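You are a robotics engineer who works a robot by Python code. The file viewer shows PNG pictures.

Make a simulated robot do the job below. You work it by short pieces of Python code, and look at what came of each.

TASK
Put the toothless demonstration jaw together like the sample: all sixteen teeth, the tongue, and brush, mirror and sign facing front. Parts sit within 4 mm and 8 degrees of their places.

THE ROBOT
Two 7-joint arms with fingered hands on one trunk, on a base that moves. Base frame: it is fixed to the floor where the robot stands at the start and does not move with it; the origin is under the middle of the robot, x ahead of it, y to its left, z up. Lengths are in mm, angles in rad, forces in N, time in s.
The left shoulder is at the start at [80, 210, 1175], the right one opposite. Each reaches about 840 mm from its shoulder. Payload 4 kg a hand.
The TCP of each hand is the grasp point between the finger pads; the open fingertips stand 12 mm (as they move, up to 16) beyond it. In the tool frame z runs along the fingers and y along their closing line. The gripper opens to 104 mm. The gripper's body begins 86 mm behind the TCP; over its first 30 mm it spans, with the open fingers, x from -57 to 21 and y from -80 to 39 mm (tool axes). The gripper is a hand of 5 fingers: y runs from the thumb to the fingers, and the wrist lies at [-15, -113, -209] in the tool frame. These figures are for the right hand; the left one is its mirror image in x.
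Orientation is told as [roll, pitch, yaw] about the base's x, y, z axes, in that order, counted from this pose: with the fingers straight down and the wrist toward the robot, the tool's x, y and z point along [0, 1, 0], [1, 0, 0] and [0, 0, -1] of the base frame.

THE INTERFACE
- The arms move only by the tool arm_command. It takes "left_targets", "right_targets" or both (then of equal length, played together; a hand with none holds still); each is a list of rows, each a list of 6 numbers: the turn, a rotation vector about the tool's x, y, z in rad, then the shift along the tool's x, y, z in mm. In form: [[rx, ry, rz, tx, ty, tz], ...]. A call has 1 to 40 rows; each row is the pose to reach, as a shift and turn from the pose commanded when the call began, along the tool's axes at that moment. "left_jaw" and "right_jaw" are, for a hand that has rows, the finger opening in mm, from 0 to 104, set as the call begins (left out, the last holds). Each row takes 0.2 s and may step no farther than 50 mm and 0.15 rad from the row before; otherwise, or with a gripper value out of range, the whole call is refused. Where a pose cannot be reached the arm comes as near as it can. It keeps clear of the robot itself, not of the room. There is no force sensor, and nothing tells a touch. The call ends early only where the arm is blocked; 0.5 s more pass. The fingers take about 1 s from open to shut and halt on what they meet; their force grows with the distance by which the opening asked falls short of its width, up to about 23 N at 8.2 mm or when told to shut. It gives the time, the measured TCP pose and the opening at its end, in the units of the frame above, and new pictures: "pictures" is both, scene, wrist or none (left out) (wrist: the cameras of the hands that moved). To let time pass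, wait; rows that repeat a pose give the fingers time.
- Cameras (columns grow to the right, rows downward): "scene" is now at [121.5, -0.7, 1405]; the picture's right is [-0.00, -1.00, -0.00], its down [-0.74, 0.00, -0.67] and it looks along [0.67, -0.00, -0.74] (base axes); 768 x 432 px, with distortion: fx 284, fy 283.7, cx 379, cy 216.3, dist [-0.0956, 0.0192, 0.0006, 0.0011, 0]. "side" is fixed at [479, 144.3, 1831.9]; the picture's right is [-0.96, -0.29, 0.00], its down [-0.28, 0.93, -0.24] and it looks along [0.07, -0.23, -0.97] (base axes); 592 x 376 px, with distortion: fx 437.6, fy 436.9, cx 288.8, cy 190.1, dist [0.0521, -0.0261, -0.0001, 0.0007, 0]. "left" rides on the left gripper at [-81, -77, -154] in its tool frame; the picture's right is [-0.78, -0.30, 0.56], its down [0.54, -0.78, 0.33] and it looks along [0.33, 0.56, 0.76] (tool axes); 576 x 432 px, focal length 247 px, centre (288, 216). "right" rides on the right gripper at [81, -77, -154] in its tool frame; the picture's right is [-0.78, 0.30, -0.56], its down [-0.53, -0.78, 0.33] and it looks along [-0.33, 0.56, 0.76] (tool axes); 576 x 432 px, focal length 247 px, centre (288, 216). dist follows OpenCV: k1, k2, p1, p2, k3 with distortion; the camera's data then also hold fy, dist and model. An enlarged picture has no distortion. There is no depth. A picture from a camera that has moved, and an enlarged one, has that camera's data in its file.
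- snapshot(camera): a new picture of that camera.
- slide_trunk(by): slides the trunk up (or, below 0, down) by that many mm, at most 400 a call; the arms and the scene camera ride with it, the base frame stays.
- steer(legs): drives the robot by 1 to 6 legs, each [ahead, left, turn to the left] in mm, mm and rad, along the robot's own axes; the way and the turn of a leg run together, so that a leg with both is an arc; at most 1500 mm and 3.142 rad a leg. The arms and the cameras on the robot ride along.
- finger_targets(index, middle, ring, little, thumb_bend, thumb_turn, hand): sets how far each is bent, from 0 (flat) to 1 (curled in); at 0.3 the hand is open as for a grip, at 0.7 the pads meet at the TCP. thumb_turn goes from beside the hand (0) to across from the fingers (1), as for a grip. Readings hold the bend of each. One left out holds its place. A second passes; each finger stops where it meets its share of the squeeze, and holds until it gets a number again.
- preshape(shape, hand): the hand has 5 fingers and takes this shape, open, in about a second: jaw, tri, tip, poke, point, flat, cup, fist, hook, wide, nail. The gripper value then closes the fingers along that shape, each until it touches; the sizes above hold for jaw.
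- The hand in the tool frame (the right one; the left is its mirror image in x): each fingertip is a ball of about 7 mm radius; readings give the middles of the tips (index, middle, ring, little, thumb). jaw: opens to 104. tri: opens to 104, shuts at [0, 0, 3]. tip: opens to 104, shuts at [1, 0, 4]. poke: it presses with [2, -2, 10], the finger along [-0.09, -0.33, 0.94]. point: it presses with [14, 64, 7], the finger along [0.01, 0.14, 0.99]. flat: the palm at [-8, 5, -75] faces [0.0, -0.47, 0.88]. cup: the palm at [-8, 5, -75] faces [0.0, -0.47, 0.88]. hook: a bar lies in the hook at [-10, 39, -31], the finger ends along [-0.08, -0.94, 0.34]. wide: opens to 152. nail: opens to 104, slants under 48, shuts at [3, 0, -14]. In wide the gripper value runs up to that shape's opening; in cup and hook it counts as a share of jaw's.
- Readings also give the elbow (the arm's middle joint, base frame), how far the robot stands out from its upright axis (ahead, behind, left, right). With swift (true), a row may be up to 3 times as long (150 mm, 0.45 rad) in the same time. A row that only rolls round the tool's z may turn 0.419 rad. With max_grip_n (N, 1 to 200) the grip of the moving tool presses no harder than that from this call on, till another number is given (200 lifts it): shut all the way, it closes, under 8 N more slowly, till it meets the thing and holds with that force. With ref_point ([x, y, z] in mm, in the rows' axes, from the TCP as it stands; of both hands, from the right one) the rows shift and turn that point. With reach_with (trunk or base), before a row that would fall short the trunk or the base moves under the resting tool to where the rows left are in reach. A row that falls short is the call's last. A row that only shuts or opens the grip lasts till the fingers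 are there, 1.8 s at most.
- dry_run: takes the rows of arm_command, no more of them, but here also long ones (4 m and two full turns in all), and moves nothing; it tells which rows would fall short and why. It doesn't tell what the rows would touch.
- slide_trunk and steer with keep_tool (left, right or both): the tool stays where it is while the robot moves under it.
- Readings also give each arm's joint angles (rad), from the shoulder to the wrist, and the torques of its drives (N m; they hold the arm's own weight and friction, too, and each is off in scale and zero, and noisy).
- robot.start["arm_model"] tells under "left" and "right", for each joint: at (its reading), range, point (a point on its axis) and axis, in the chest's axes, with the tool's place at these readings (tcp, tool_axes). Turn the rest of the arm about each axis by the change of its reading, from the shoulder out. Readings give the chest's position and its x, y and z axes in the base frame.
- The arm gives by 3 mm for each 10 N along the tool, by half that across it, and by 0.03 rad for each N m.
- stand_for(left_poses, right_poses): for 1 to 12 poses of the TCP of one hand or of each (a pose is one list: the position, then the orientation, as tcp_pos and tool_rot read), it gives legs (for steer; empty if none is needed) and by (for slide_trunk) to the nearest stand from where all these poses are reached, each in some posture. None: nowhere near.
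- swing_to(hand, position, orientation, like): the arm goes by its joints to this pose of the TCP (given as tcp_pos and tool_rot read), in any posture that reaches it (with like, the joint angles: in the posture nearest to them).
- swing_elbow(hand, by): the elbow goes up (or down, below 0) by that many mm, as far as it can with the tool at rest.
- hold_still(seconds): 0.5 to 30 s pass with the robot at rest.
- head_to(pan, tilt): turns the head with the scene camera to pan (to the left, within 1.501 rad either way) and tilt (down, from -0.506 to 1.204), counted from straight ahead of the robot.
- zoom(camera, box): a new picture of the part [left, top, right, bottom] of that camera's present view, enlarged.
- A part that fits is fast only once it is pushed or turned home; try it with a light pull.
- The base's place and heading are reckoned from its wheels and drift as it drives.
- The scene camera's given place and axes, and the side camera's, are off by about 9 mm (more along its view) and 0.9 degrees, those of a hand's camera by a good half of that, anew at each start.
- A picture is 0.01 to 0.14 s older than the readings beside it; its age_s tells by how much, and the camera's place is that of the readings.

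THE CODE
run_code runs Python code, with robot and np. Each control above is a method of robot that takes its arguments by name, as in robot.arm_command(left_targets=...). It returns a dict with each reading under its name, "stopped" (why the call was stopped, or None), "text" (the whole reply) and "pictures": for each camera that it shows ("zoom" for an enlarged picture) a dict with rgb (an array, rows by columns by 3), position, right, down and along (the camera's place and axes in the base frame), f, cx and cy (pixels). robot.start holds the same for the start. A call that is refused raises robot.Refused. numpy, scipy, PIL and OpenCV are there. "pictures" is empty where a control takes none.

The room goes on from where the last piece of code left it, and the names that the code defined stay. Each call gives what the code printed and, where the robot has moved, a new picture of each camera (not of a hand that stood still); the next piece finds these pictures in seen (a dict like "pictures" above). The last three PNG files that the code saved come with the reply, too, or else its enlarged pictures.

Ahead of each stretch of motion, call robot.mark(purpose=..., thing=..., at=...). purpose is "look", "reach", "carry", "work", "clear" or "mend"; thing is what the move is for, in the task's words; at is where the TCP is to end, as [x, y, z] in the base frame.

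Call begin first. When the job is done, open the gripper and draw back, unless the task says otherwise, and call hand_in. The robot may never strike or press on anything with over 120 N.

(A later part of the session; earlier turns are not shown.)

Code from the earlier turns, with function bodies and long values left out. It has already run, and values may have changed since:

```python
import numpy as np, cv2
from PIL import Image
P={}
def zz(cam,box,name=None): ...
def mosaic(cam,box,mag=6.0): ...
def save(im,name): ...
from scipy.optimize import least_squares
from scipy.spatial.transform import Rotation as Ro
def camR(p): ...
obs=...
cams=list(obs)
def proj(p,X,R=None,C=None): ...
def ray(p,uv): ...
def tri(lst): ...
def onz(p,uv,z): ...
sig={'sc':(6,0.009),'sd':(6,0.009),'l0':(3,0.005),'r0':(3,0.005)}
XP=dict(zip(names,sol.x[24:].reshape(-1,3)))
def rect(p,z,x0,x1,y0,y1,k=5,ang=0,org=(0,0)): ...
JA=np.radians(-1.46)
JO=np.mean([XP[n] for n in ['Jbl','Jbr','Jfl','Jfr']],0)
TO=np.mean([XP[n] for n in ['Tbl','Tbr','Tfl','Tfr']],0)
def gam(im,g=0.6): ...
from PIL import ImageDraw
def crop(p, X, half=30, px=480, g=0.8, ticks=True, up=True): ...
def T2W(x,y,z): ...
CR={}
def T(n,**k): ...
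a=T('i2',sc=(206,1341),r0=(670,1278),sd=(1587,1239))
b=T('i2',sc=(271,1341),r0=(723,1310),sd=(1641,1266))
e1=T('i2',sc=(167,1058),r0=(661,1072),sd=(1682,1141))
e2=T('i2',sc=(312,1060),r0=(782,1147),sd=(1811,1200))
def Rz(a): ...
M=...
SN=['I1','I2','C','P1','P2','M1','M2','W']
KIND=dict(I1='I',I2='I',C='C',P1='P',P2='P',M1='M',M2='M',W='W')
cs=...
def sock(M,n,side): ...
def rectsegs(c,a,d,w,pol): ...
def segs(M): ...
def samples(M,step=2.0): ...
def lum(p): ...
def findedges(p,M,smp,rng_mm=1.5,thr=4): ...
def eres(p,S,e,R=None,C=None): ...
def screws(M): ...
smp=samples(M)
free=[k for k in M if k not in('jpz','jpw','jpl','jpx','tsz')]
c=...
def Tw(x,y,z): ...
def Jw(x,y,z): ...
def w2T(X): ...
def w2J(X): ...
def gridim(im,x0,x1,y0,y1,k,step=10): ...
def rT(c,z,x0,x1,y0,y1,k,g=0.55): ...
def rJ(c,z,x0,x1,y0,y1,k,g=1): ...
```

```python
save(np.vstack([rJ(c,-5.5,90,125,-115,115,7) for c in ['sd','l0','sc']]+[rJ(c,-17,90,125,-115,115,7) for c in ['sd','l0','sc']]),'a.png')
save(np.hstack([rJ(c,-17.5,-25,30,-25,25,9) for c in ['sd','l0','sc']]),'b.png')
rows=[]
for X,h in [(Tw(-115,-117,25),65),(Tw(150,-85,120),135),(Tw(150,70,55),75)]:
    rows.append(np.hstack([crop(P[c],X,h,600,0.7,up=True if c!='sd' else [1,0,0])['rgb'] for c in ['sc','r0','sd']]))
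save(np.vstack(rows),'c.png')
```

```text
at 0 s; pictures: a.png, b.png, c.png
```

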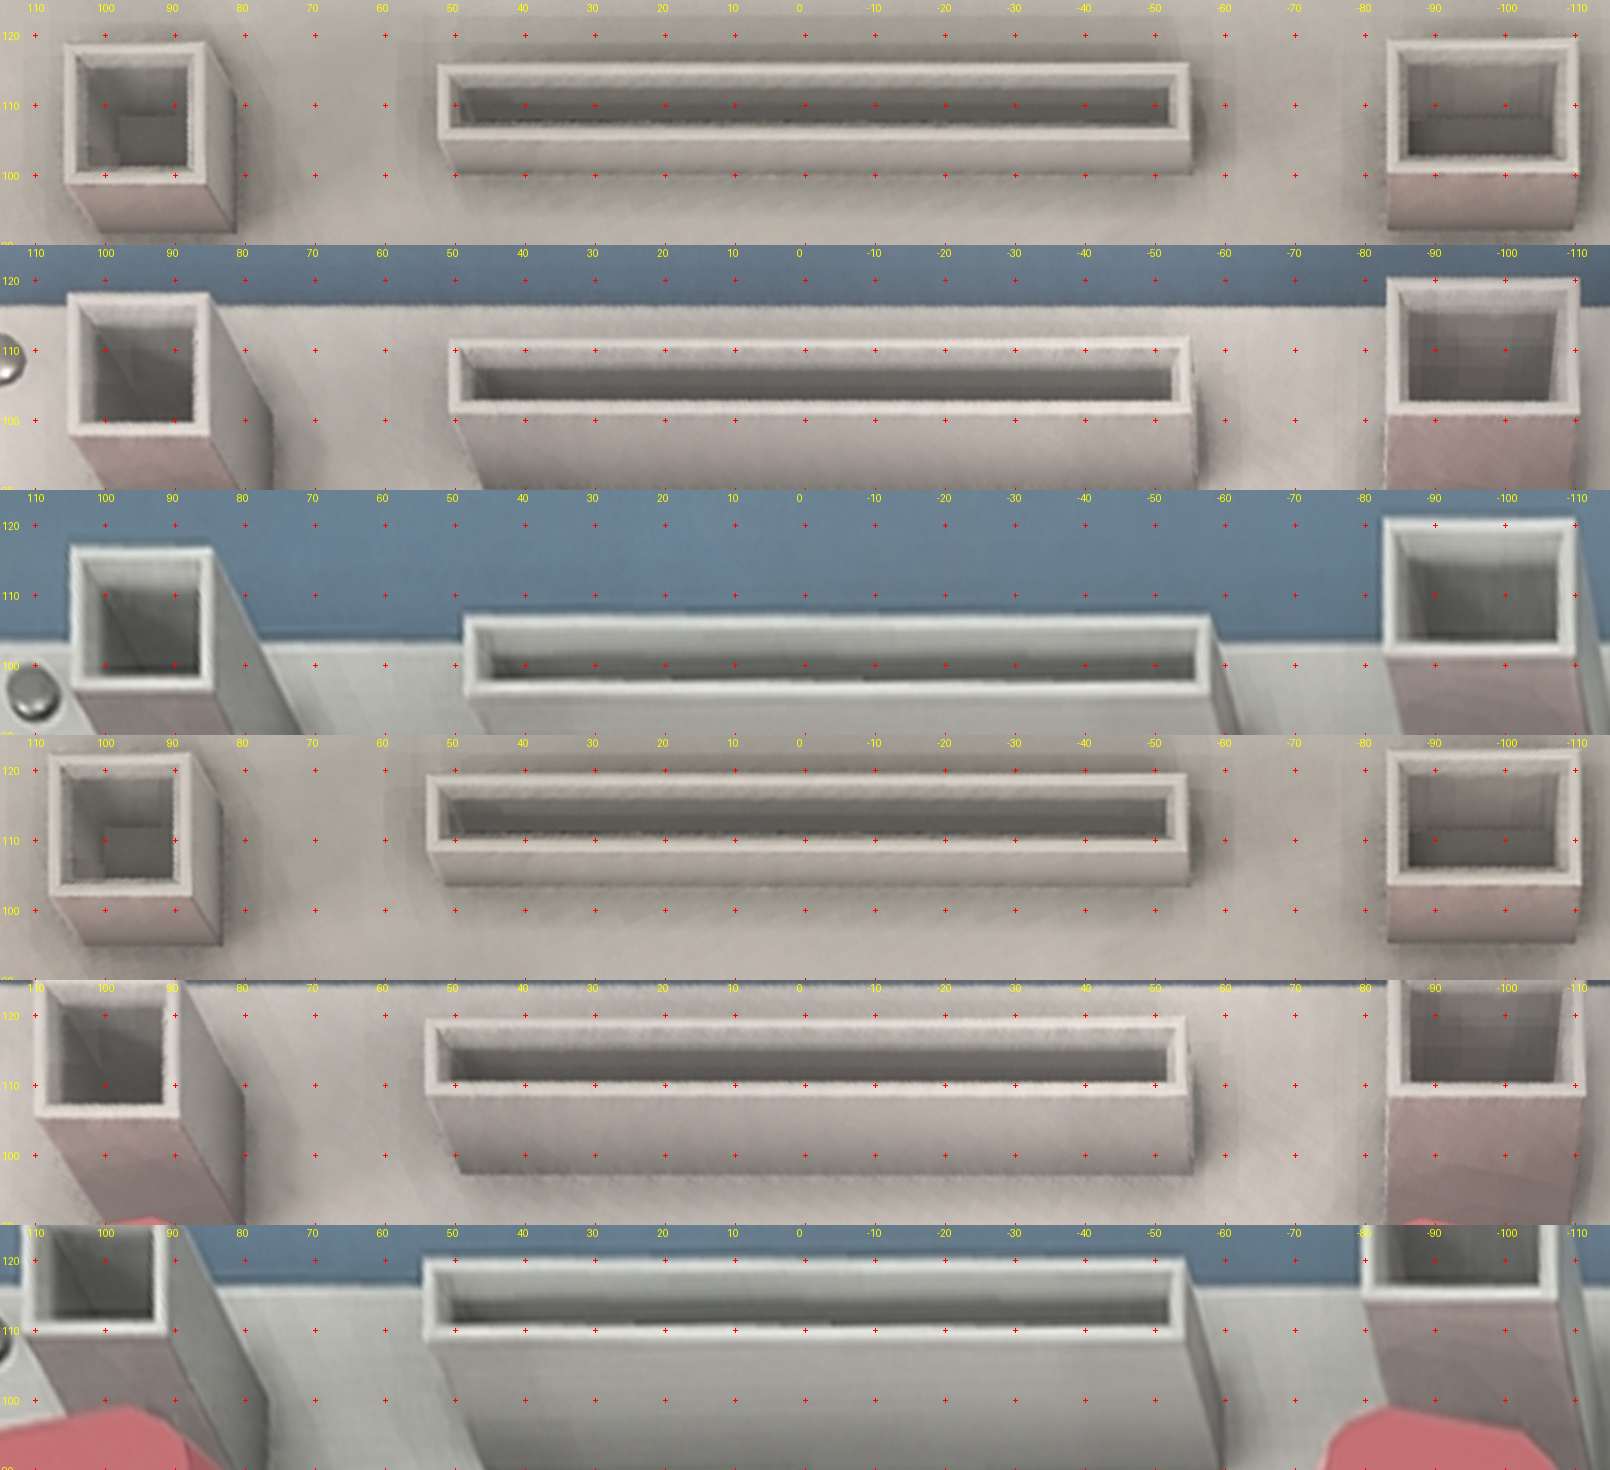

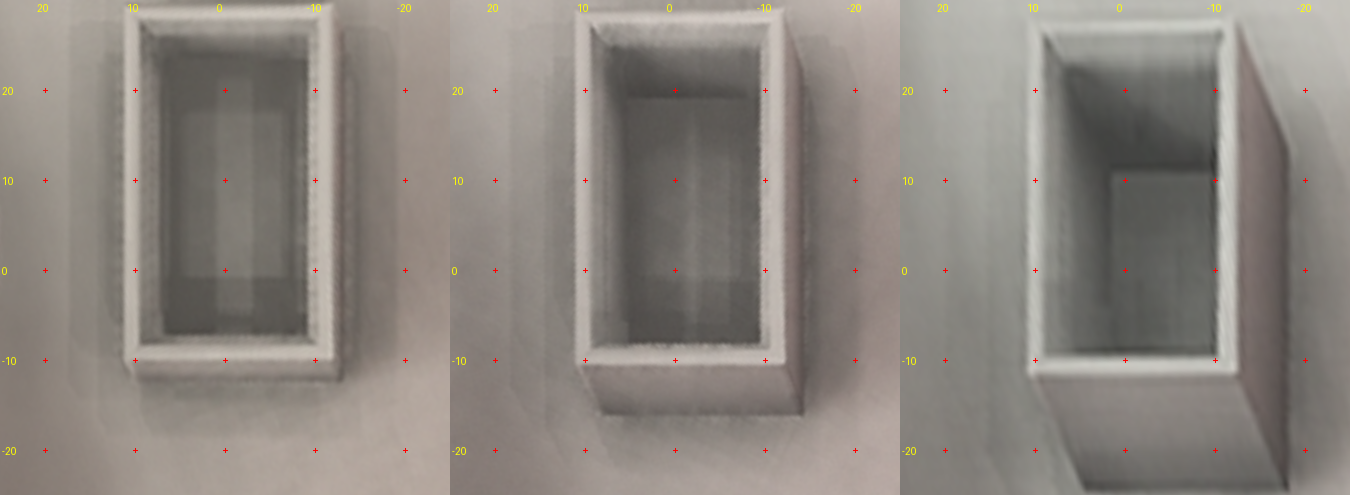

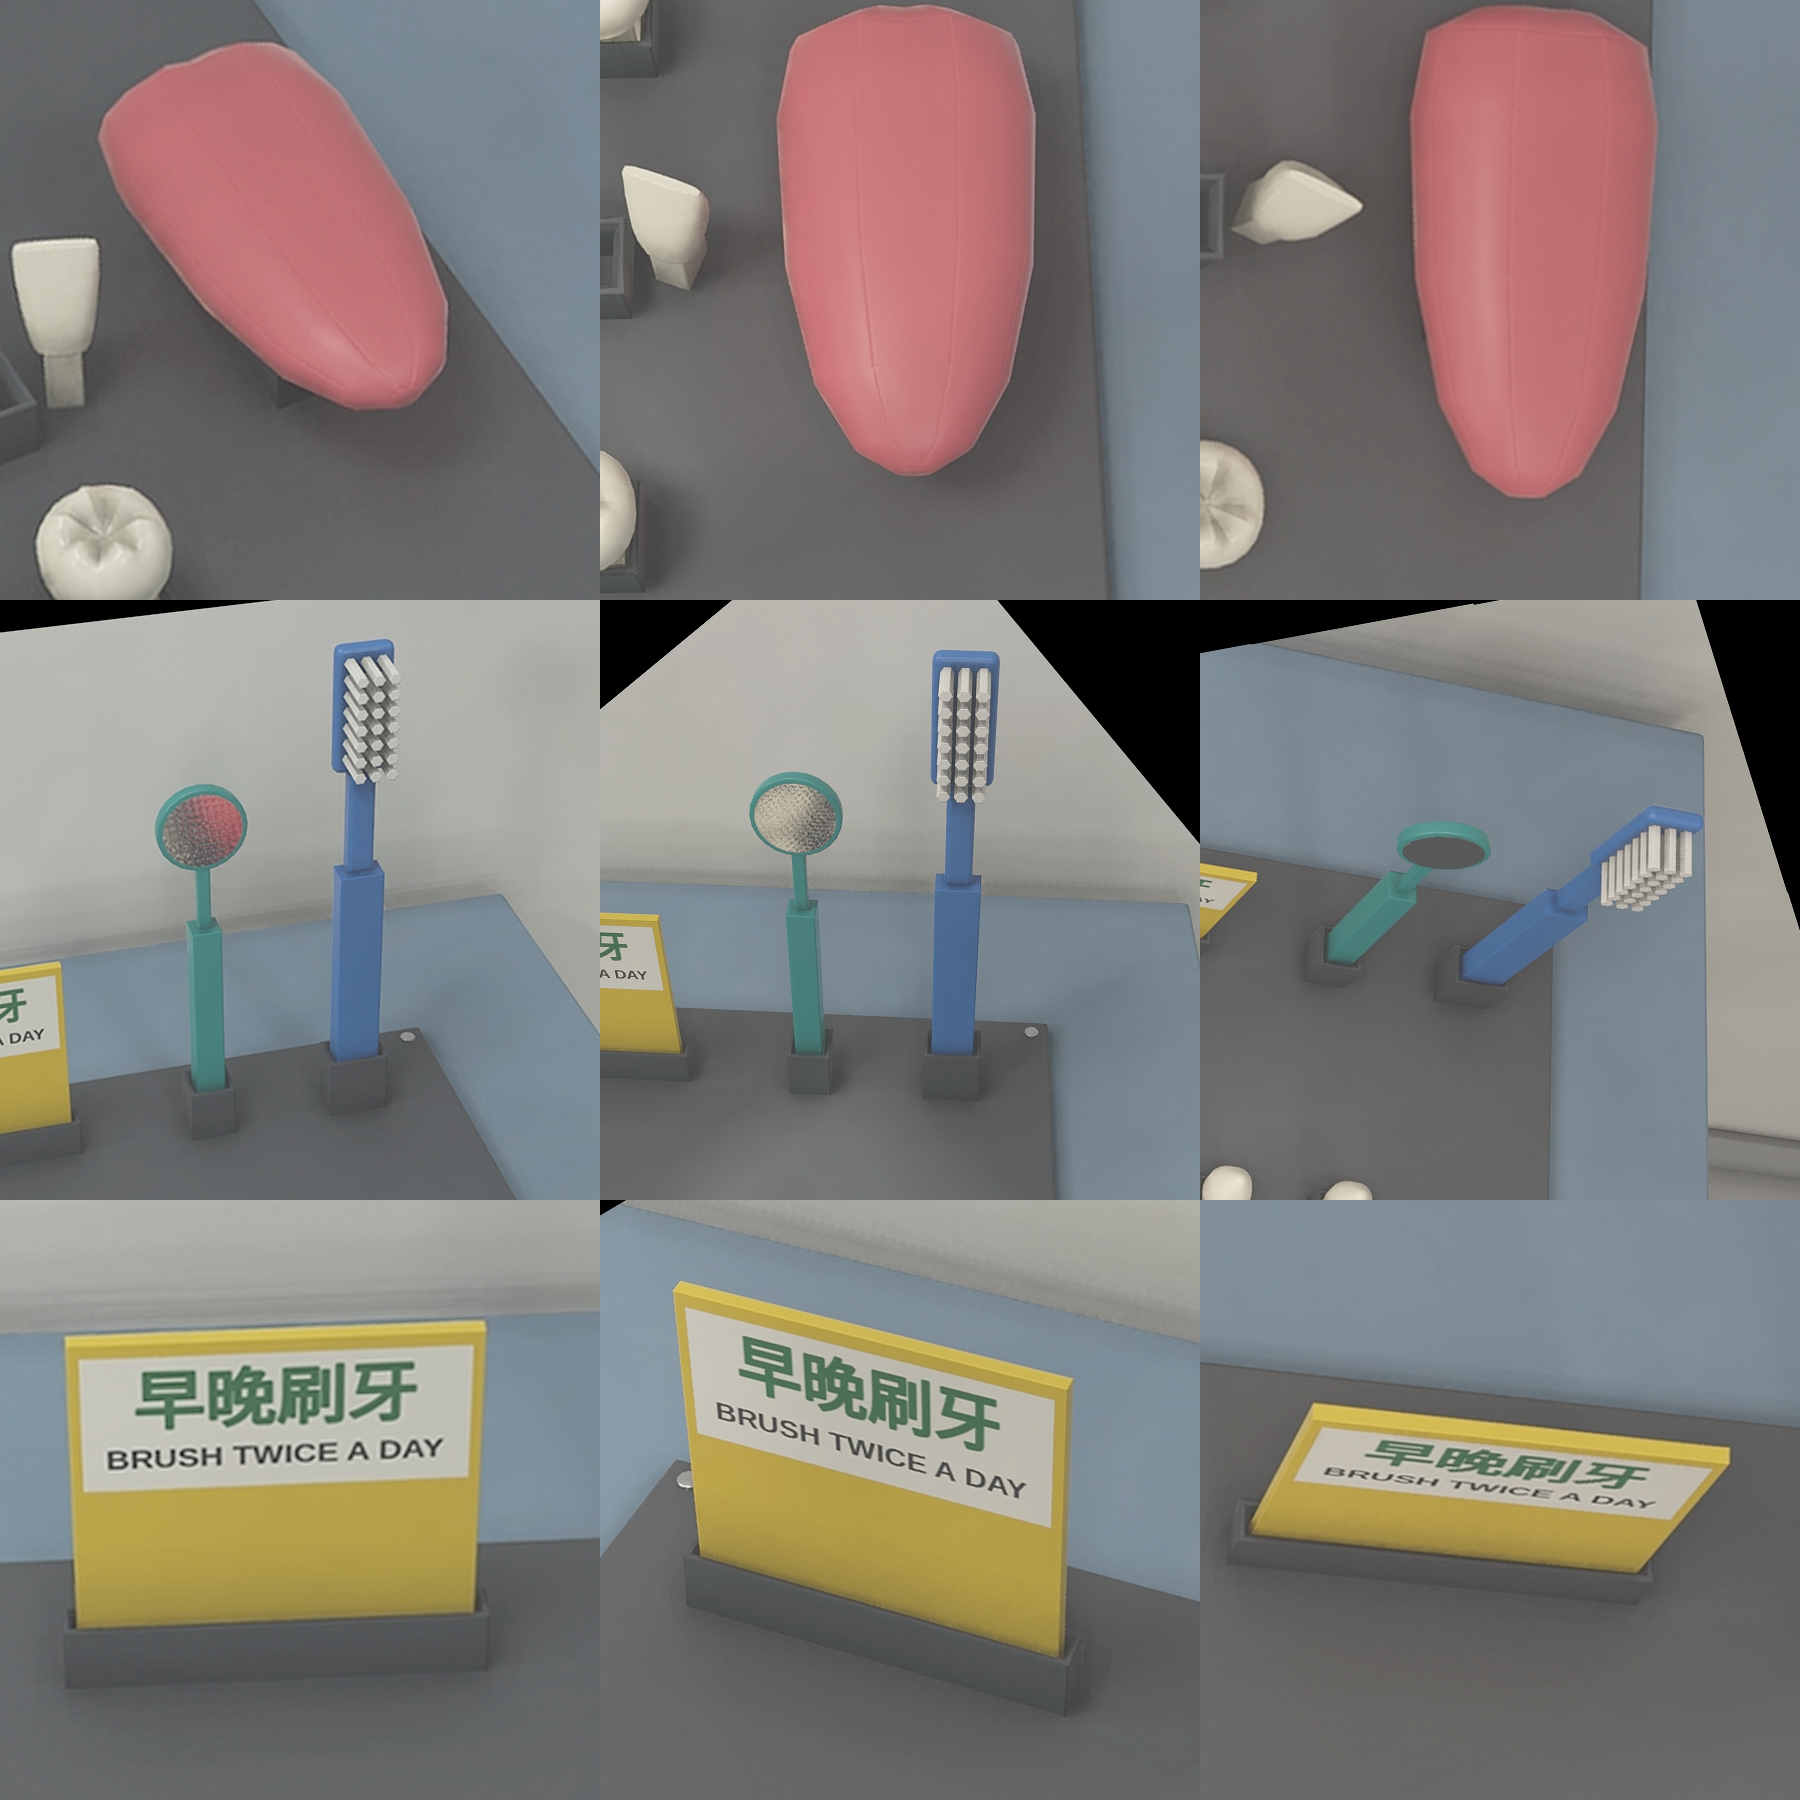

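```python
R0=np.array([[0,1,0],[1,0,0],[0,0,-1.]]).T
def rpy2R(r): return Ro.from_euler('xyz',r).as_matrix()@R0
def R2rpy(R): return Ro.from_matrix(R@R0.T).as_euler('xyz')
def Ryaw(a): return Rz(a)@R0
ST=robot.start
def pose(h='right',st=None):
    st=st or ST; return np.array(st[h+'_tcp_pos'],float),rpy2R(st[h+'_tool_rot'])
def rel(p0,R0_,p,R): return list(Ro.from_matrix(R0_.T@R).as_rotvec())+list(R0_.T@(p-p0))
AM=robot.start['arm_model']
def fk(h,q):
    m=AM[h]; R=np.eye(3); t=np.zeros(3); pts=[]
    for i in range(7):
        a=np.array(m['axis'][i]); p=np.array(m['point'][i]); pts.append(R@p+t)
        Ri=Ro.from_rotvec(a/np.linalg.norm(a)*(q[i]-m['at'][i])).as_matrix()
        t=t+R@(p-Ri@p); R=R@Ri
    return R@np.array(m['tcp'])+t, R@np.array(m['tool_axes']).T, np.array(pts)
def ik(h,p,R,chest,q0=None,w=0.3):
    m=AM[h]; rg=np.array(m['range']); mid=rg.mean(1); hw=(rg[:,1]-rg[:,0])/2
    q0=np.clip(np.array(m['at']) if q0 is None else q0,rg[:,0]+1e-3,rg[:,1]-1e-3)
    def f(q):
        pp,RR,_=fk(h,q); return np.r_[(pp+chest-p),200*Ro.from_matrix(RR@R.T).as_rotvec(),w*((q-mid)/hw)**3]
    s_=least_squares(f,q0,bounds=(rg[:,0],rg[:,1]),max_nfev=60)
    return s_.x,np.abs(s_.fun[:6]).max(),np.minimum(s_.x-rg[:,0],rg[:,1]-s_.x).min(),fk(h,s_.x)[2][3]+chest
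tests={'t41':(Tw(-163,122,38),0),'t44':(Tw(-163,-49,38),0),'t14':(Tw(26,-49,38),0),'tong':(Tw(-110,-117,30),90),'brushT':(Tw(150,-113,230),0),'mirJ':(Jw(110,96,150),0)}
for n,sd,ex in [('W','R',0),('C','R',0),('I2','L',0),('C','L',0),('P1','L',0),('P1','L',180),('P2','L',0),('P2','L',180),('W','L',180),('W','L',0)]:
    c,a=sock(M,n,sd); tests[n+sd+str(ex)]=(c+[0,0,18],np.degrees(a)+ex)
for st in [(150,200,0),(180,220,60),(150,250,80)]:
    print(st); ch=np.array([2.5,-0.5,1173.5])+st
    for k,(p,y) in tests.items():
        q,e,mg,el=ik('right',p,Ryaw(np.radians(y)),ch); print('  ',k,round(y),q,'err %.1f margin %.2f'%(e,mg),el.round())
```

```text
(150, 200, 0)
   t41 0 [ 0.58 -0.02 -0.51  2.2   0.03 -1.53 -0.06] err 0.0 margin 0.37 [204.  -5. 874.]
   t44 0 [ 0.92  0.2  -0.21  1.98  0.44 -1.64 -0.55] err 0.0 margin 0.37 [251. -44. 876.]
   t14 0 [ 0.76  0.71 -0.52  1.32  0.49 -1.31 -0.21] err 0.0 margin 0.70 [ 355. -144.  936.]
   tong 90 [ 1.07  1.07 -0.91  0.82  1.37 -1.89 -1.9 ] err 0.0 margin 0.11 [ 339. -243. 1019.]
   brushT 0 [ 0.55  1.54 -0.51  0.39  0.76 -1.27 -0.36] err 0.0 margin 0.36 [ 479. -176. 1147.]
   mirJ 0 [-0.24  1.49 -1.18  0.83  0.7  -1.45  1.  ] err 0.0 margin 0.56 [ 523.   44. 1142.]
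   WR0 78 [ 0.4   1.01 -0.95  1.13  1.29 -1.38 -0.9 ] err 0.0 margin 0.63 [ 451. -122. 1004.]
   CR0 46 [ 0.51  0.56 -1.07  1.9   0.57 -1.47  0.  ] err 0.0 margin 0.54 [ 352. -100.  915.]
   I2L0 -32 [-0.13  1.33 -1.65  1.53  0.82 -1.89  2.19] err 0.0 margin 0.12 [ 521.    8. 1104.]
   CL0 -49 [-0.27  1.37 -1.64  1.28  0.97 -1.93  2.37] err 0.0 margin 0.08 [ 518.   50. 1117.]
   P1L0 -62 [-0.39  1.47 -1.76  1.01  1.2  -1.88  2.48] err 0.0 margin 0.13 [ 513.   86. 1148.]
   P1L180 118 [ 0.01  1.04 -0.96  1.08  1.41 -1.53 -1.19] err 0.0 margin 0.47 [ 482.  -30. 1012.]
   P2L0 -71 [-0.48  1.38 -1.55  0.77  1.02 -1.96  2.43] err 0.0 margin 0.05 [ 500.  107. 1117.]
   P2L180 109 [ 0.    1.05 -0.96  1.04  1.39 -1.45 -1.09] err 0.0 margin 0.56 [ 485.  -27. 1016.]
   WL180 100 [-0.21  1.26 -0.89  0.47  1.44 -1.33 -1.25] err 0.0 margin 0.43 [ 508.   33. 1071.]
   WL0 -80 [-0.78  1.42  1.06  0.03 -1.59 -1.7   2.13] err 12.5 margin 0.00 [ 427.  209. 1120.]
(180, 220, 60)
   t41 0 [ 0.85 -0.32 -0.54  2.15  0.07 -1.27 -0.38] err 0.0 margin 0.42 [179.  87. 954.]
   t44 0 [ 0.66  0.05  0.21  1.89  0.47 -1.5  -0.79] err 0.0 margin 0.50 [259.  15. 933.]
   t14 0 [ 0.83  0.57 -0.48  1.31  0.48 -1.21 -0.36] err 0.0 margin 0.80 [ 352. -104.  971.]
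   tong 90 [ 1.13  0.98 -0.93  0.75  1.29 -1.84 -2.06] err 0.0 margin 0.17 [ 350. -216. 1058.]
   brushT 0 [ 0.68  1.34 -0.58  0.63  0.8  -1.26 -0.34] err 0.0 margin 0.59 [ 476. -180. 1150.]
   mirJ 0 [-0.12  1.37 -1.3   1.07  0.68 -1.43  1.14] err 0.0 margin 0.58 [ 552.   25. 1169.]
   WR0 78 [ 0.45  0.77 -0.83  1.21  1.1  -1.41 -1.01] err 0.0 margin 0.60 [ 434.  -90. 1010.]
   CR0 46 [ 0.73  0.19 -1.14  1.94  0.39 -1.4  -0.3 ] err 0.0 margin 0.61 [284. -36. 938.]
   I2L0 -32 [-0.42  0.46 -0.71  1.6  -0.38 -1.97  1.49] err 0.0 margin 0.03 [374.  47. 958.]
   CL0 -49 [-1.02  0.54  0.11  1.36 -0.75 -1.95  1.52] err 0.0 margin 0.05 [330. 129. 967.]
   P1L0 -62 [-1.11  0.71  0.33  1.12 -0.88 -1.95  1.68] err 0.0 margin 0.06 [335. 176. 995.]
   P1L180 118 [ 0.08  0.83 -0.94  1.19  1.26 -1.52 -1.24] err 0.0 margin 0.49 [ 471.  -24. 1023.]
   P2L0 -71 [-1.04  0.84  0.34  0.91 -0.88 -1.95  1.83] err 0.0 margin 0.06 [ 360.  195. 1020.]
   P2L180 109 [ 0.04  0.82 -0.87  1.15  1.2  -1.46 -1.15] err 0.0 margin 0.55 [ 470.  -15. 1021.]
   WL180 100 [-0.08  1.1  -1.03  0.68  1.48 -1.24 -1.21] err 0.0 margin 0.64 [ 523.   13. 1090.]
   WL0 -80 [-0.75  1.32 -1.5   0.03  0.97 -1.68  2.22] err 5.2 margin 0.00 [ 485.  194. 1159.]
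(150, 250, 80)
   t41 0 [ 1.05 -0.2  -0.66  2.    0.14 -1.25 -0.44] err 0.0 margin 0.56 [181.  99. 963.]
   t44 0 [ 0.93  0.16 -0.09  1.71  0.48 -1.42 -0.8 ] err 0.0 margin 0.59 [246.  16. 955.]
   t14 0 [ 0.79  0.68 -0.46  1.06  0.55 -1.09 -0.44] err 0.0 margin 0.92 [ 347.  -91. 1010.]
   tong 90 [ 0.93  1.17 -1.13  0.26  1.54 -1.71 -2.29] err 0.0 margin 0.22 [ 378. -189. 1128.]
   brushT 0 [ 0.54  1.55 -0.2   0.04  0.56 -1.04 -0.62] err 0.0 margin 0.01 [ 485. -117. 1228.]
   mirJ 0 [-0.06  1.32 -1.27  1.02  0.64 -1.35  1.05] err 0.0 margin 0.66 [ 519.   39. 1174.]
   WR0 78 [ 0.44  0.84 -0.83  1.01  1.17 -1.36 -1.16] err 0.0 margin 0.64 [ 419.  -65. 1045.]
   CR0 46 [ 0.82  0.27 -1.15  1.82  0.51 -1.32 -0.39] err 0.0 margin 0.68 [265. -25. 962.]
   I2L0 -32 [-0.17  0.47 -0.91  1.58 -0.3  -1.87  1.49] err 0.0 margin 0.13 [354.  45. 981.]
   CL0 -49 [-0.53  0.54 -0.49  1.35 -0.41 -1.96  1.66] err 0.0 margin 0.05 [356. 102. 988.]
   P1L0 -62 [-0.7   0.67 -0.23  1.11 -0.49 -1.98  1.8 ] err 0.0 margin 0.03 [ 364.  147. 1007.]
   P1L180 118 [ 0.15  0.89 -1.03  1.06  1.36 -1.48 -1.38] err 0.0 margin 0.53 [ 450.  -10. 1057.]
   P2L0 -71 [-0.47  0.9  -0.81  0.89  0.08 -2.01  2.17] err 0.0 margin 0.00 [ 439.  129. 1058.]
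   P2L180 109 [ 0.07  0.84 -0.84  1.02  1.21 -1.46 -1.3 ] err 0.0 margin 0.54 [ 443.   10. 1044.]
   WL180 100 [-0.12  1.12 -0.9   0.45  1.44 -1.27 -1.41] err 0.0 margin 0.42 [ 494.   57. 1113.]
   WL0 -80 [-0.68  1.29 -1.52  0.03  0.97 -1.6   2.18] err 7.3 margin 0.00 [ 465.  206. 1170.]
at 0 s; pictures: none, as the robot has not moved
```

```python
def dry(h,poses,shift=(0,0,0)):
    p0,Rr=pose(h); rows=[rel(p0,Rr,np.array(p)-shift,R) for p,R in poses]
    r=robot.dry_run(**{h+'_targets':rows}); return r['text']
D=np.radians
def SP(n,sd,ex=0,dz=18):
    c,a=sock(M,n,sd); return (c+[0,0,dz],Ryaw(a+D(ex)))
def TP(x,y,z=38,yaw=0): return (Tw(x,y,z),Ryaw(M['ta']+D(yaw)))
for st in [(160,215,0),(160,215,50),(160,260,50)]:
    print(st)
    print(dry('right',[TP(-163,122),SP('I2','L'),TP(26,8),SP('C','L')],st))
    print(dry('right',[TP(26,8),SP('C','L',180),TP(-163,-49),SP('W','L',180)],st))
    print(dry('right',[TP(-100,-68,38,-21),SP('I1','L'),TP(-110,-117,30,90),(Jw(0,0,10),Ryaw(D(90))),TP(150,-113,230)],st))
```

```text
(160, 215, 0)
every row is in reach
right fingertips at the last pose, as now bent (base frame): [[467.0, 17.0, 872.0], [454.0, 5.0, 871.0], [442.0, -6.0, 875.0], [429.0, -14.0, 894.0], [385.0, 102.0, 873.0]]
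every row is in reach
right fingertips at the last pose, as now bent (base frame): [[543.0, 157.0, 872.0], [559.0, 160.0, 871.0], [576.0, 163.0, 875.0], [591.0, 164.0, 894.0], [568.0, 42.0, 873.0]]
every row is in reach
right fingertips at the last pose, as now bent (base frame): [[755.0, -460.0, 1042.0], [755.0, -477.0, 1041.0], [755.0, -494.0, 1045.0], [753.0, -509.0, 1064.0], [638.0, -463.0, 1043.0]]
(160, 215, 50)
every row is in reach
right fingertips at the last pose, as now bent (base frame): [[467.0, 17.0, 822.0], [454.0, 6.0, 821.0], [442.0, -6.0, 825.0], [429.0, -14.0, 844.0], [385.0, 102.0, 823.0]]
every row is in reach
right fingertips at the last pose, as now bent (base frame): [[543.0, 157.0, 822.0], [559.0, 161.0, 821.0], [576.0, 163.0, 825.0], [591.0, 164.0, 844.0], [568.0, 42.0, 823.0]]
every row is in reach
right fingertips at the last pose, as now bent (base frame): [[755.0, -460.0, 992.0], [756.0, -477.0, 991.0], [755.0, -494.0, 995.0], [753.0, -509.0, 1014.0], [638.0, -463.0, 993.0]]
(160, 260, 50)
every row is in reach
right fingertips at the last pose, as now bent (base frame): [[467.0, -28.0, 822.0], [454.0, -39.0, 821.0], [442.0, -51.0, 825.0], [429.0, -59.0, 844.0], [385.0, 57.0, 823.0]]
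every row is in reach
right fingertips at the last pose, as now bent (base frame): [[543.0, 112.0, 822.0], [559.0, 116.0, 821.0], [576.0, 118.0, 825.0], [591.0, 119.0, 844.0], [568.0, -3.0, 823.0]]
every row is in reach
right fingertips at the last pose, as now bent (base frame): [[755.0, -505.0, 992.0], [756.0, -522.0, 991.0], [755.0, -539.0, 995.0], [753.0, -554.0, 1014.0], [638.0, -508.0, 993.0]]
at 0 s; pictures: scene, side
```

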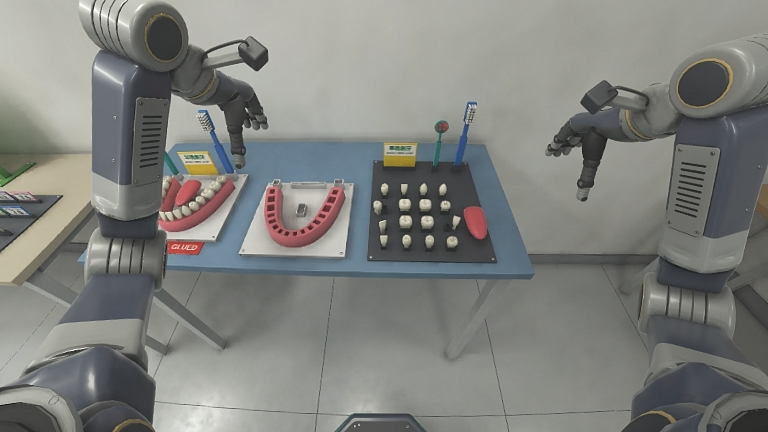

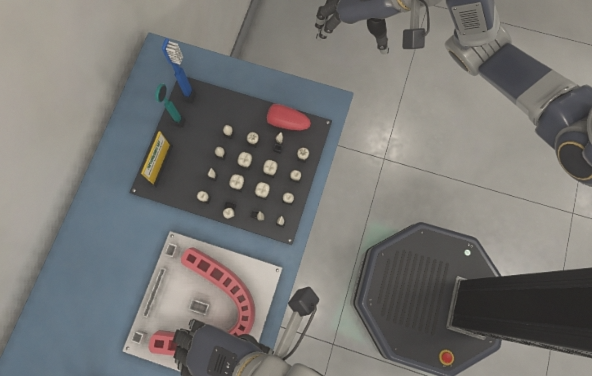

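```python
robot.mark(purpose='reach',thing='the teeth on the tray',at=[660,-103,1112])
ST=robot.steer(legs=[[160,215,0]])
print(ST['text'])
```

```text
time_s: 2.4
left_tcp_pos: [708.8, 448.8, 1136.1]
left_tool_rot: [0.001, 0.003, 0.002]
left_finger_gap: 103.8
left_shape: jaw
left_bend: [0.3, 0.3, 0.3, 0.3, 0.3, 0.97]
left_fingertips: [[-6.2, 58.0, 2.5], [10.3, 59.2, 4.3], [28.1, 59.9, -0.6], [43.3, 58.2, -19.2], [0.4, -59.4, 2.1]]
left_joint angles: [0.52, 1.346, -0.534, 1.588, 0.717, -2.016, 0.403]
left_joint torques: [-0.26, 13.15, 2.97, 1.15, -0.2, 0.61, 0.07]
left_elbow: [482.5, 577.1, 1089.8]
right_tcp_pos: [663.4, -100.1, 1111.4]
right_tool_rot: [-0.001, 0.002, 0.002]
right_finger_gap: 103.4
right_shape: jaw
right_bend: [0.3, 0.3, 0.3, 0.3, 0.3, 0.97]
right_fingertips: [[6.1, 58.4, 3.7], [-10.6, 59.1, 4.0], [-28.0, 59.6, 0.4], [-43.0, 57.5, -18.5], [-0.7, -59.3, 1.5]]
right_joint angles: [0.798, 1.227, -0.499, 1.73, 0.838, -2.016, 0.257]
right_joint torques: [-1.17, 17.38, 3.86, 1.48, -0.29, 0.67, 0.04]
right_elbow: [428.0, -194.2, 1054.5]
trunk travel left (down, up): [-550.0, 290.0]
robot x, y, heading: [158.5, 215.7, -0.001]
stands out: [623.0, 270.0, 435.0, 485.0]
chest position: [165.6, 216.8, 1174.7]
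chest axes: [[1.0, 0.0021, -0.0035], [-0.0021, 1.0, -0.0004], [0.0035, 0.0004, 1.0]]
head pan, tilt: [-0.003, 0.836]
at 2 s; pictures: scene, right, left, side
```

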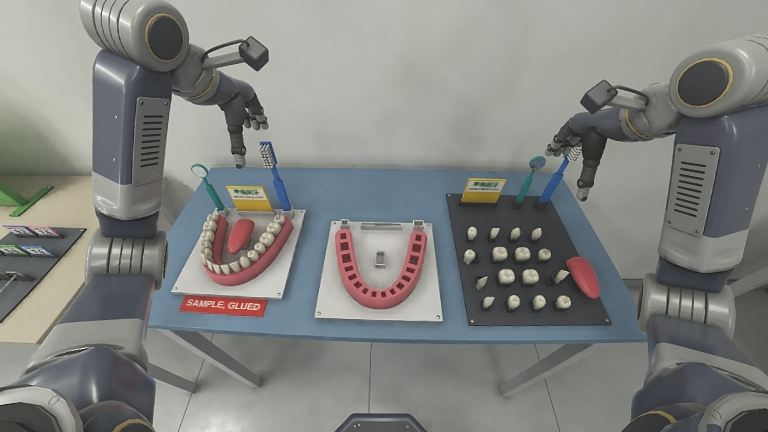

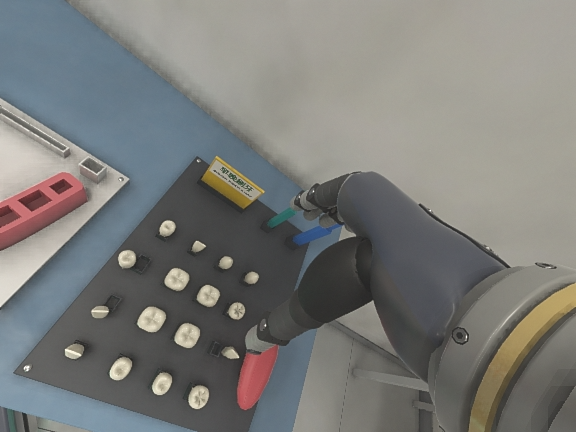

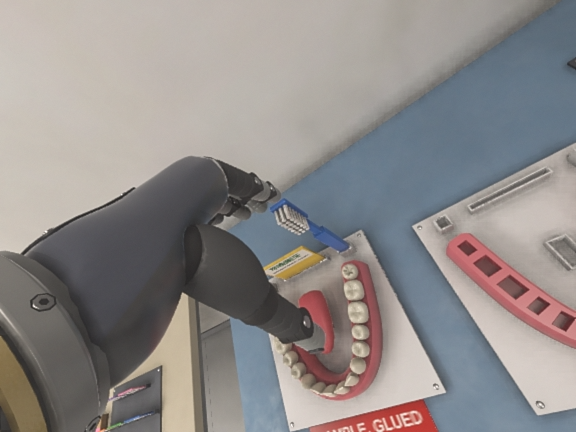

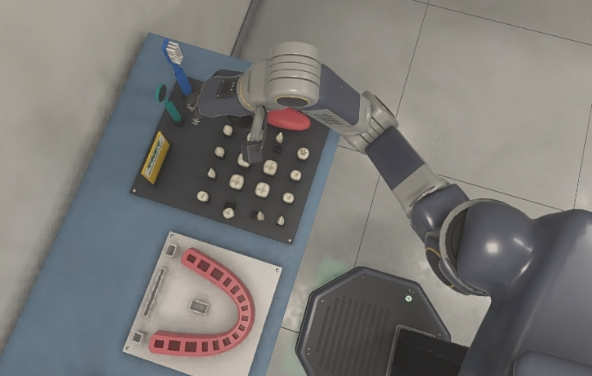

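```python
P['sc1']=mosaic('scene',[165,135,625,335]); P['r1']=mosaic('right',[0,90,300,432]); P['l1']=mosaic('left',[260,150,576,432]); P['sd1']=mosaic('side',[115,225,290,376])
P['r1']['st']=ST; P['l1']['st']=ST
save(P['sc1']['rgb'][:,:1100],'a.png'); save(P['r1']['rgb'],'b.png')
print([P[k]['rgb'].shape for k in ['sc1','r1','l1','sd1']])
```

```text
[(1307, 2959, 3), (2052, 1800, 3), (1692, 1895, 3), (909, 1051, 3)]
at 2 s; pictures: a.png
```

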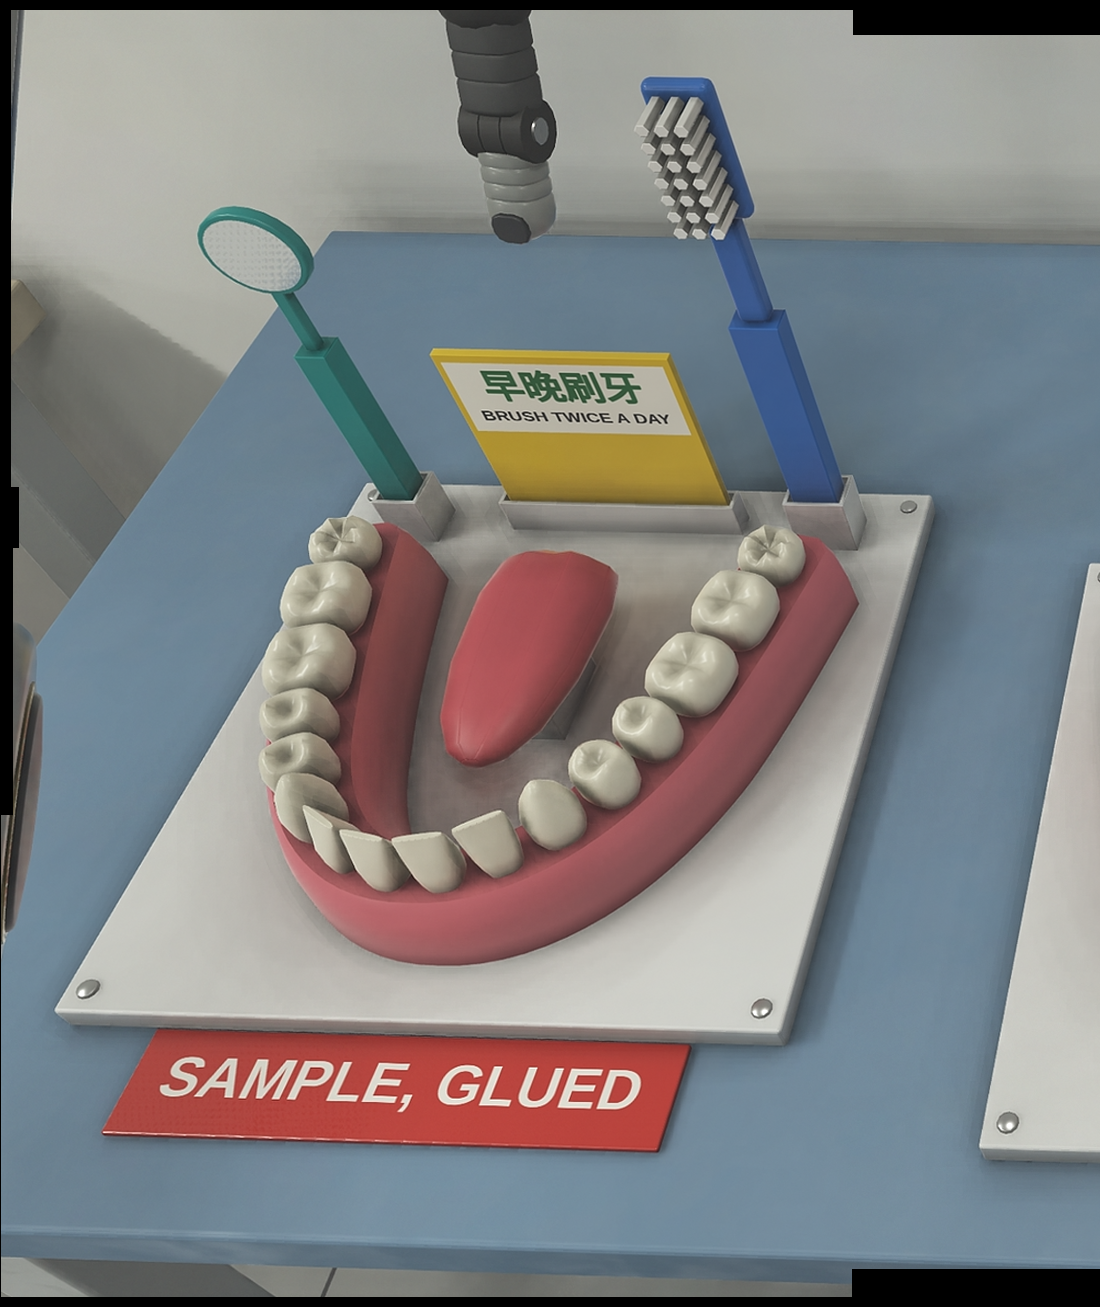

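```python
M.update(tth=4.0,jpz=-35.3,jpl=136.5,jpw=136.5,hx=-36.8,hy=121.8,hdx=63.,hdy=56.9,hz=16.,hw=5.2,
 mirx=109.7,miry=95.8,mirz=-7.3,mird=20.3,mirw=20.3,brx=109.7,bry=-96.8,brz=-4.3,brd=19.3,brw=27.3,sgx=113.9,sgy=-0.3,sgz=-16.3,sgd=11.,sgw=108.5,tgx=10.,tgy=-0.4,tgz=-18.5,tgd=39.4,tgw=23.3)
GRID=['PICC','PMMW','IMMI','IPPW']
def holder(M,r,c): return np.array([M['tx'],M['ty'],M['tz']])+Rz(M['ta'])@np.array([M['hx']-(r-1)*M['hdx'],M['hy']-c*M['hdy'],M['hz']])
def segs(M):
    S=[]; J=np.array([M['jx'],M['jy'],M['jz']]); RJ=Rz(M['ja'])
    for n in SN:
        for sd in 'RL':
            c,a=sock(M,n,sd); S+=rectsegs(c,a,M[KIND[n]+'d'],M[KIND[n]+'w'],1)
    S+=rectsegs(np.array([M['tx'],M['ty'],M['tz']]),M['ta'],2*M['tpl'],2*M['tpw'],2)
    S+=rectsegs(np.array([M['tx'],M['ty'],M['tz']-M['tth']]),M['ta'],2*M['tpl'],2*M['tpw'],3)
    S+=rectsegs(J+[0,0,M['jpz']],M['ja'],2*M['jpl'],2*M['jpw'],4)
    for r in range(4):
        for c in range(4):
            k=GRID[r][c]; S+=rectsegs(holder(M,r,c),M['ta'],M[k+'d']+M['hw'],M[k+'w']+M['hw'],5)
    for k in ['mir','br','sg','tg']:
        S+=rectsegs(J+RJ@np.array([M[k+'x'],M[k+'y'],M[k+'z']]),M['ja'],M[k+'d'],M[k+'w'],6)
    return S
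def samples(M,step=2.5):
    out=[]
    for i,(a,b,pol) in enumerate(segs(M)):
        Ln=np.linalg.norm(b-a); n=int(max(3,min(30,Ln/step)))
        for t in np.linspace(0.2 if Ln<45 else 0.04,0.8 if Ln<45 else 0.96,n): out.append((i,t))
    return np.array(out)
def findedges(p,M,smp,rng_mm=1.5,types=(1,2,3,4,5,6)):
    S=segs(M); A=np.array([s_[0] for s_ in S]); B=np.array([s_[1] for s_ in S]); pol=np.array([s_[2] for s_ in S])
    i=smp[:,0].astype(int); t=smp[:,1:2]; X=A[i]*(1-t)+B[i]*t; d=B[i]-A[i]; d/=np.linalg.norm(d,axis=1,keepdims=True); ty=pol[i]
    out=np.cross(d,[0,0,1.]); u=proj(p,X); du=proj(p,X+d)-u; do=proj(p,X+out)-u
    nrm=np.stack([du[:,1],-du[:,0]],1); nrm/=np.linalg.norm(nrm,axis=1,keepdims=True); nrm*=np.sign((nrm*do).sum(1))[:,None]
    depth=(X-p['C'])@p['R'][:,2]; Lm=lum(p); H,W=Lm.shape[:2]
    inn=(depth>50)&(u[:,0]>0)&(u[:,0]<W)&(u[:,1]>0)&(u[:,1]<H)
    if inn.sum()==0: return dict(smp=smp[:0],uv=u[:0],n=u[:0],ty=ty[:0])
    kk=np.maximum(2.5,p['f']/np.abs(depth)*rng_mm); k=int(kk[inn].max())+5
    ss=np.arange(-k,k+0.01,0.5); pts=u[:,None]+nrm[:,None]*ss[None,:,None]; pts=np.clip(pts,-100,10000)
    ok=inn&(pts[...,0].min(1)>3)&(pts[...,0].max(1)<W-4)&(pts[...,1].min(1)>3)&(pts[...,1].max(1)<H-4)
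    tg=np.stack([-nrm[:,1],nrm[:,0]],1)[:,None]
    col=np.mean([cv2.remap(Lm,(pts+tg*o)[...,0].astype(np.float32),(pts+tg*o)[...,1].astype(np.float32),cv2.INTER_CUBIC) for o in (-1.5,0,1.5)],0)
    ch=np.select([(ty==1)[:,None],np.isin(ty,(2,3))[:,None],(ty==4)[:,None]],[col[...,0],col[...,2],-col[...,0]],-col.mean(-1)); g=np.gradient(ch,axis=1)*2
    gm=np.where(np.abs(ss)[None]<=kk[:,None],g,-1e3); j=gm.argmax(1); r=np.arange(len(j)); g0,g1,g2=g[r,j-1],g[r,j],g[r,j+1]
    off=ss[j]+0.5*np.clip(0.5*(g0-g2)/np.minimum(g0-2*g1+g2,-1e-6),-1,1)
    co=col[r,np.minimum(j+7,len(ss)-1)]; ci=col[r,np.maximum(j-6,0)]
    pink=(co[:,0]>1.4*co[:,1])&(ci[:,0]>1.25*ci[:,1])&(co[:,0]>110)&(g1>4)
    blue=(co[:,2]>1.15*co[:,0])&(ci.max(1)<115)&(ci[:,2]<1.3*ci[:,0])&(g1>4)&(ci.min(1)>20)
    white=(co[:,2]>1.15*co[:,0])&(ci.min(1)>125)&(g1>6)
    dark=(col.max((1,2))<112)&(col.min((1,2))>20)&(g1>1.5)
    hold=(ci.min(1)>130)&(np.ptp(ci,axis=1)<25)&(g1>4)
    far=((p['C']-X)*out).sum(1)<0
    ok&=np.select([ty==1,ty==2,ty==3,ty==4,ty==5,ty==6],[pink,blue&far,blue&~far,white&far,dark&~far,hold])&(g1>=g0)&(g1>=g2)&np.isin(ty,types)
    return dict(smp=smp[ok],uv=(u+nrm*off[:,None])[ok],n=nrm[ok],ty=ty[ok])
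def register(p,rngs=(6,3,1.5,0.8),prior=(4,0.01),verbose=True):
    S=segs(M); Rp,Cp=p['R'].copy(),p['C'].copy(); x=np.zeros(6)
    for rg in rngs:
        e=findedges(p,M,smp,rg,types=(1,2,3,4) if rg>1.6 else (1,2,3,4,5,6))
        if len(e['uv'])<10: continue
        f=lambda x: np.r_[eres(p,S,e,Ro.from_rotvec(x[3:]).as_matrix()@Rp,Cp+x[:3])/1.0,x[:3]/prior[0],x[3:]/prior[1]]
        x=least_squares(f,x,x_scale=[1,1,1,.002,.002,.002],loss='cauchy' if rg<4 else 'soft_l1',f_scale=max(0.7,rg*0.7)).x
        p['R']=Ro.from_rotvec(x[3:]).as_matrix()@Rp; p['C']=Cp+x[:3]
    rr=eres(p,S,e)
    if verbose: print('reg',np.bincount(e['ty'],minlength=7)[1:],'med %.2f'%np.median(np.abs(rr)),'inl %.2f'%np.mean(np.abs(rr)<1.2),x[:3],np.degrees(x[3:]))
    p['E']=e; return x
smp=samples(M)
for k,k0 in [('sc1','sc'),('r1','r0'),('l1','l0'),('sd1','sd')]:
    P[k]['R']=P[k0]['R']@camR(P[k0]).T@camR(P[k]); P[k]['C']=P[k]['position']+P[k0]['C']-P[k0]['position']
    register(P[k],(8,5,3,1.5,0.8))
def overlay(p,name=None,sc=1.0):
    im=np.ascontiguousarray(p['rgb'].copy())
    for a,b,t in segs(M):
        if ((np.array([a,b])-p['C'])@p['R'][:,2]).min()>20:
            u=(proj(p,np.array([a,b]))*16).astype(int); cv2.line(im,tuple(map(int,u[0])),tuple(map(int,u[1])),(0,255,0),1,cv2.LINE_AA,4)
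    if sc!=1: im=cv2.resize(im,None,fx=sc,fy=sc,interpolation=cv2.INTER_AREA)
    if name: save(im,name)
    return im
overlay(P['r1'],'a.png',0.8);
```

```text
Traceback (most recent call last):
  File "code18", line 65, in <module>
    register(P[k],(8,5,3,1.5,0.8))
    ~~~~~~~~^^^^^^^^^^^^^^^^^^^^^^
  File "code18", line 54, in register
    e=findedges(p,M,smp,rg,types=(1,2,3,4) if rg>1.6 else (1,2,3,4,5,6))
  File "code18", line 49, in findedges
    ok&=np.select([ty==1,ty==2,ty==3,ty==4,ty==5,ty==6],[pink,blue&far,blue&~far,white&far,dark&~far,hold])&(g1>=g0)&(g1>=g2)&np.isin(ty,types)
numpy._core._exceptions._UFuncOutputCastingError: Cannot cast ufunc 'bitwise_and' output from dtype('int64') to dtype('bool') with casting rule 'same_kind'
at 2 s; pictures: none, as the robot has not moved
```

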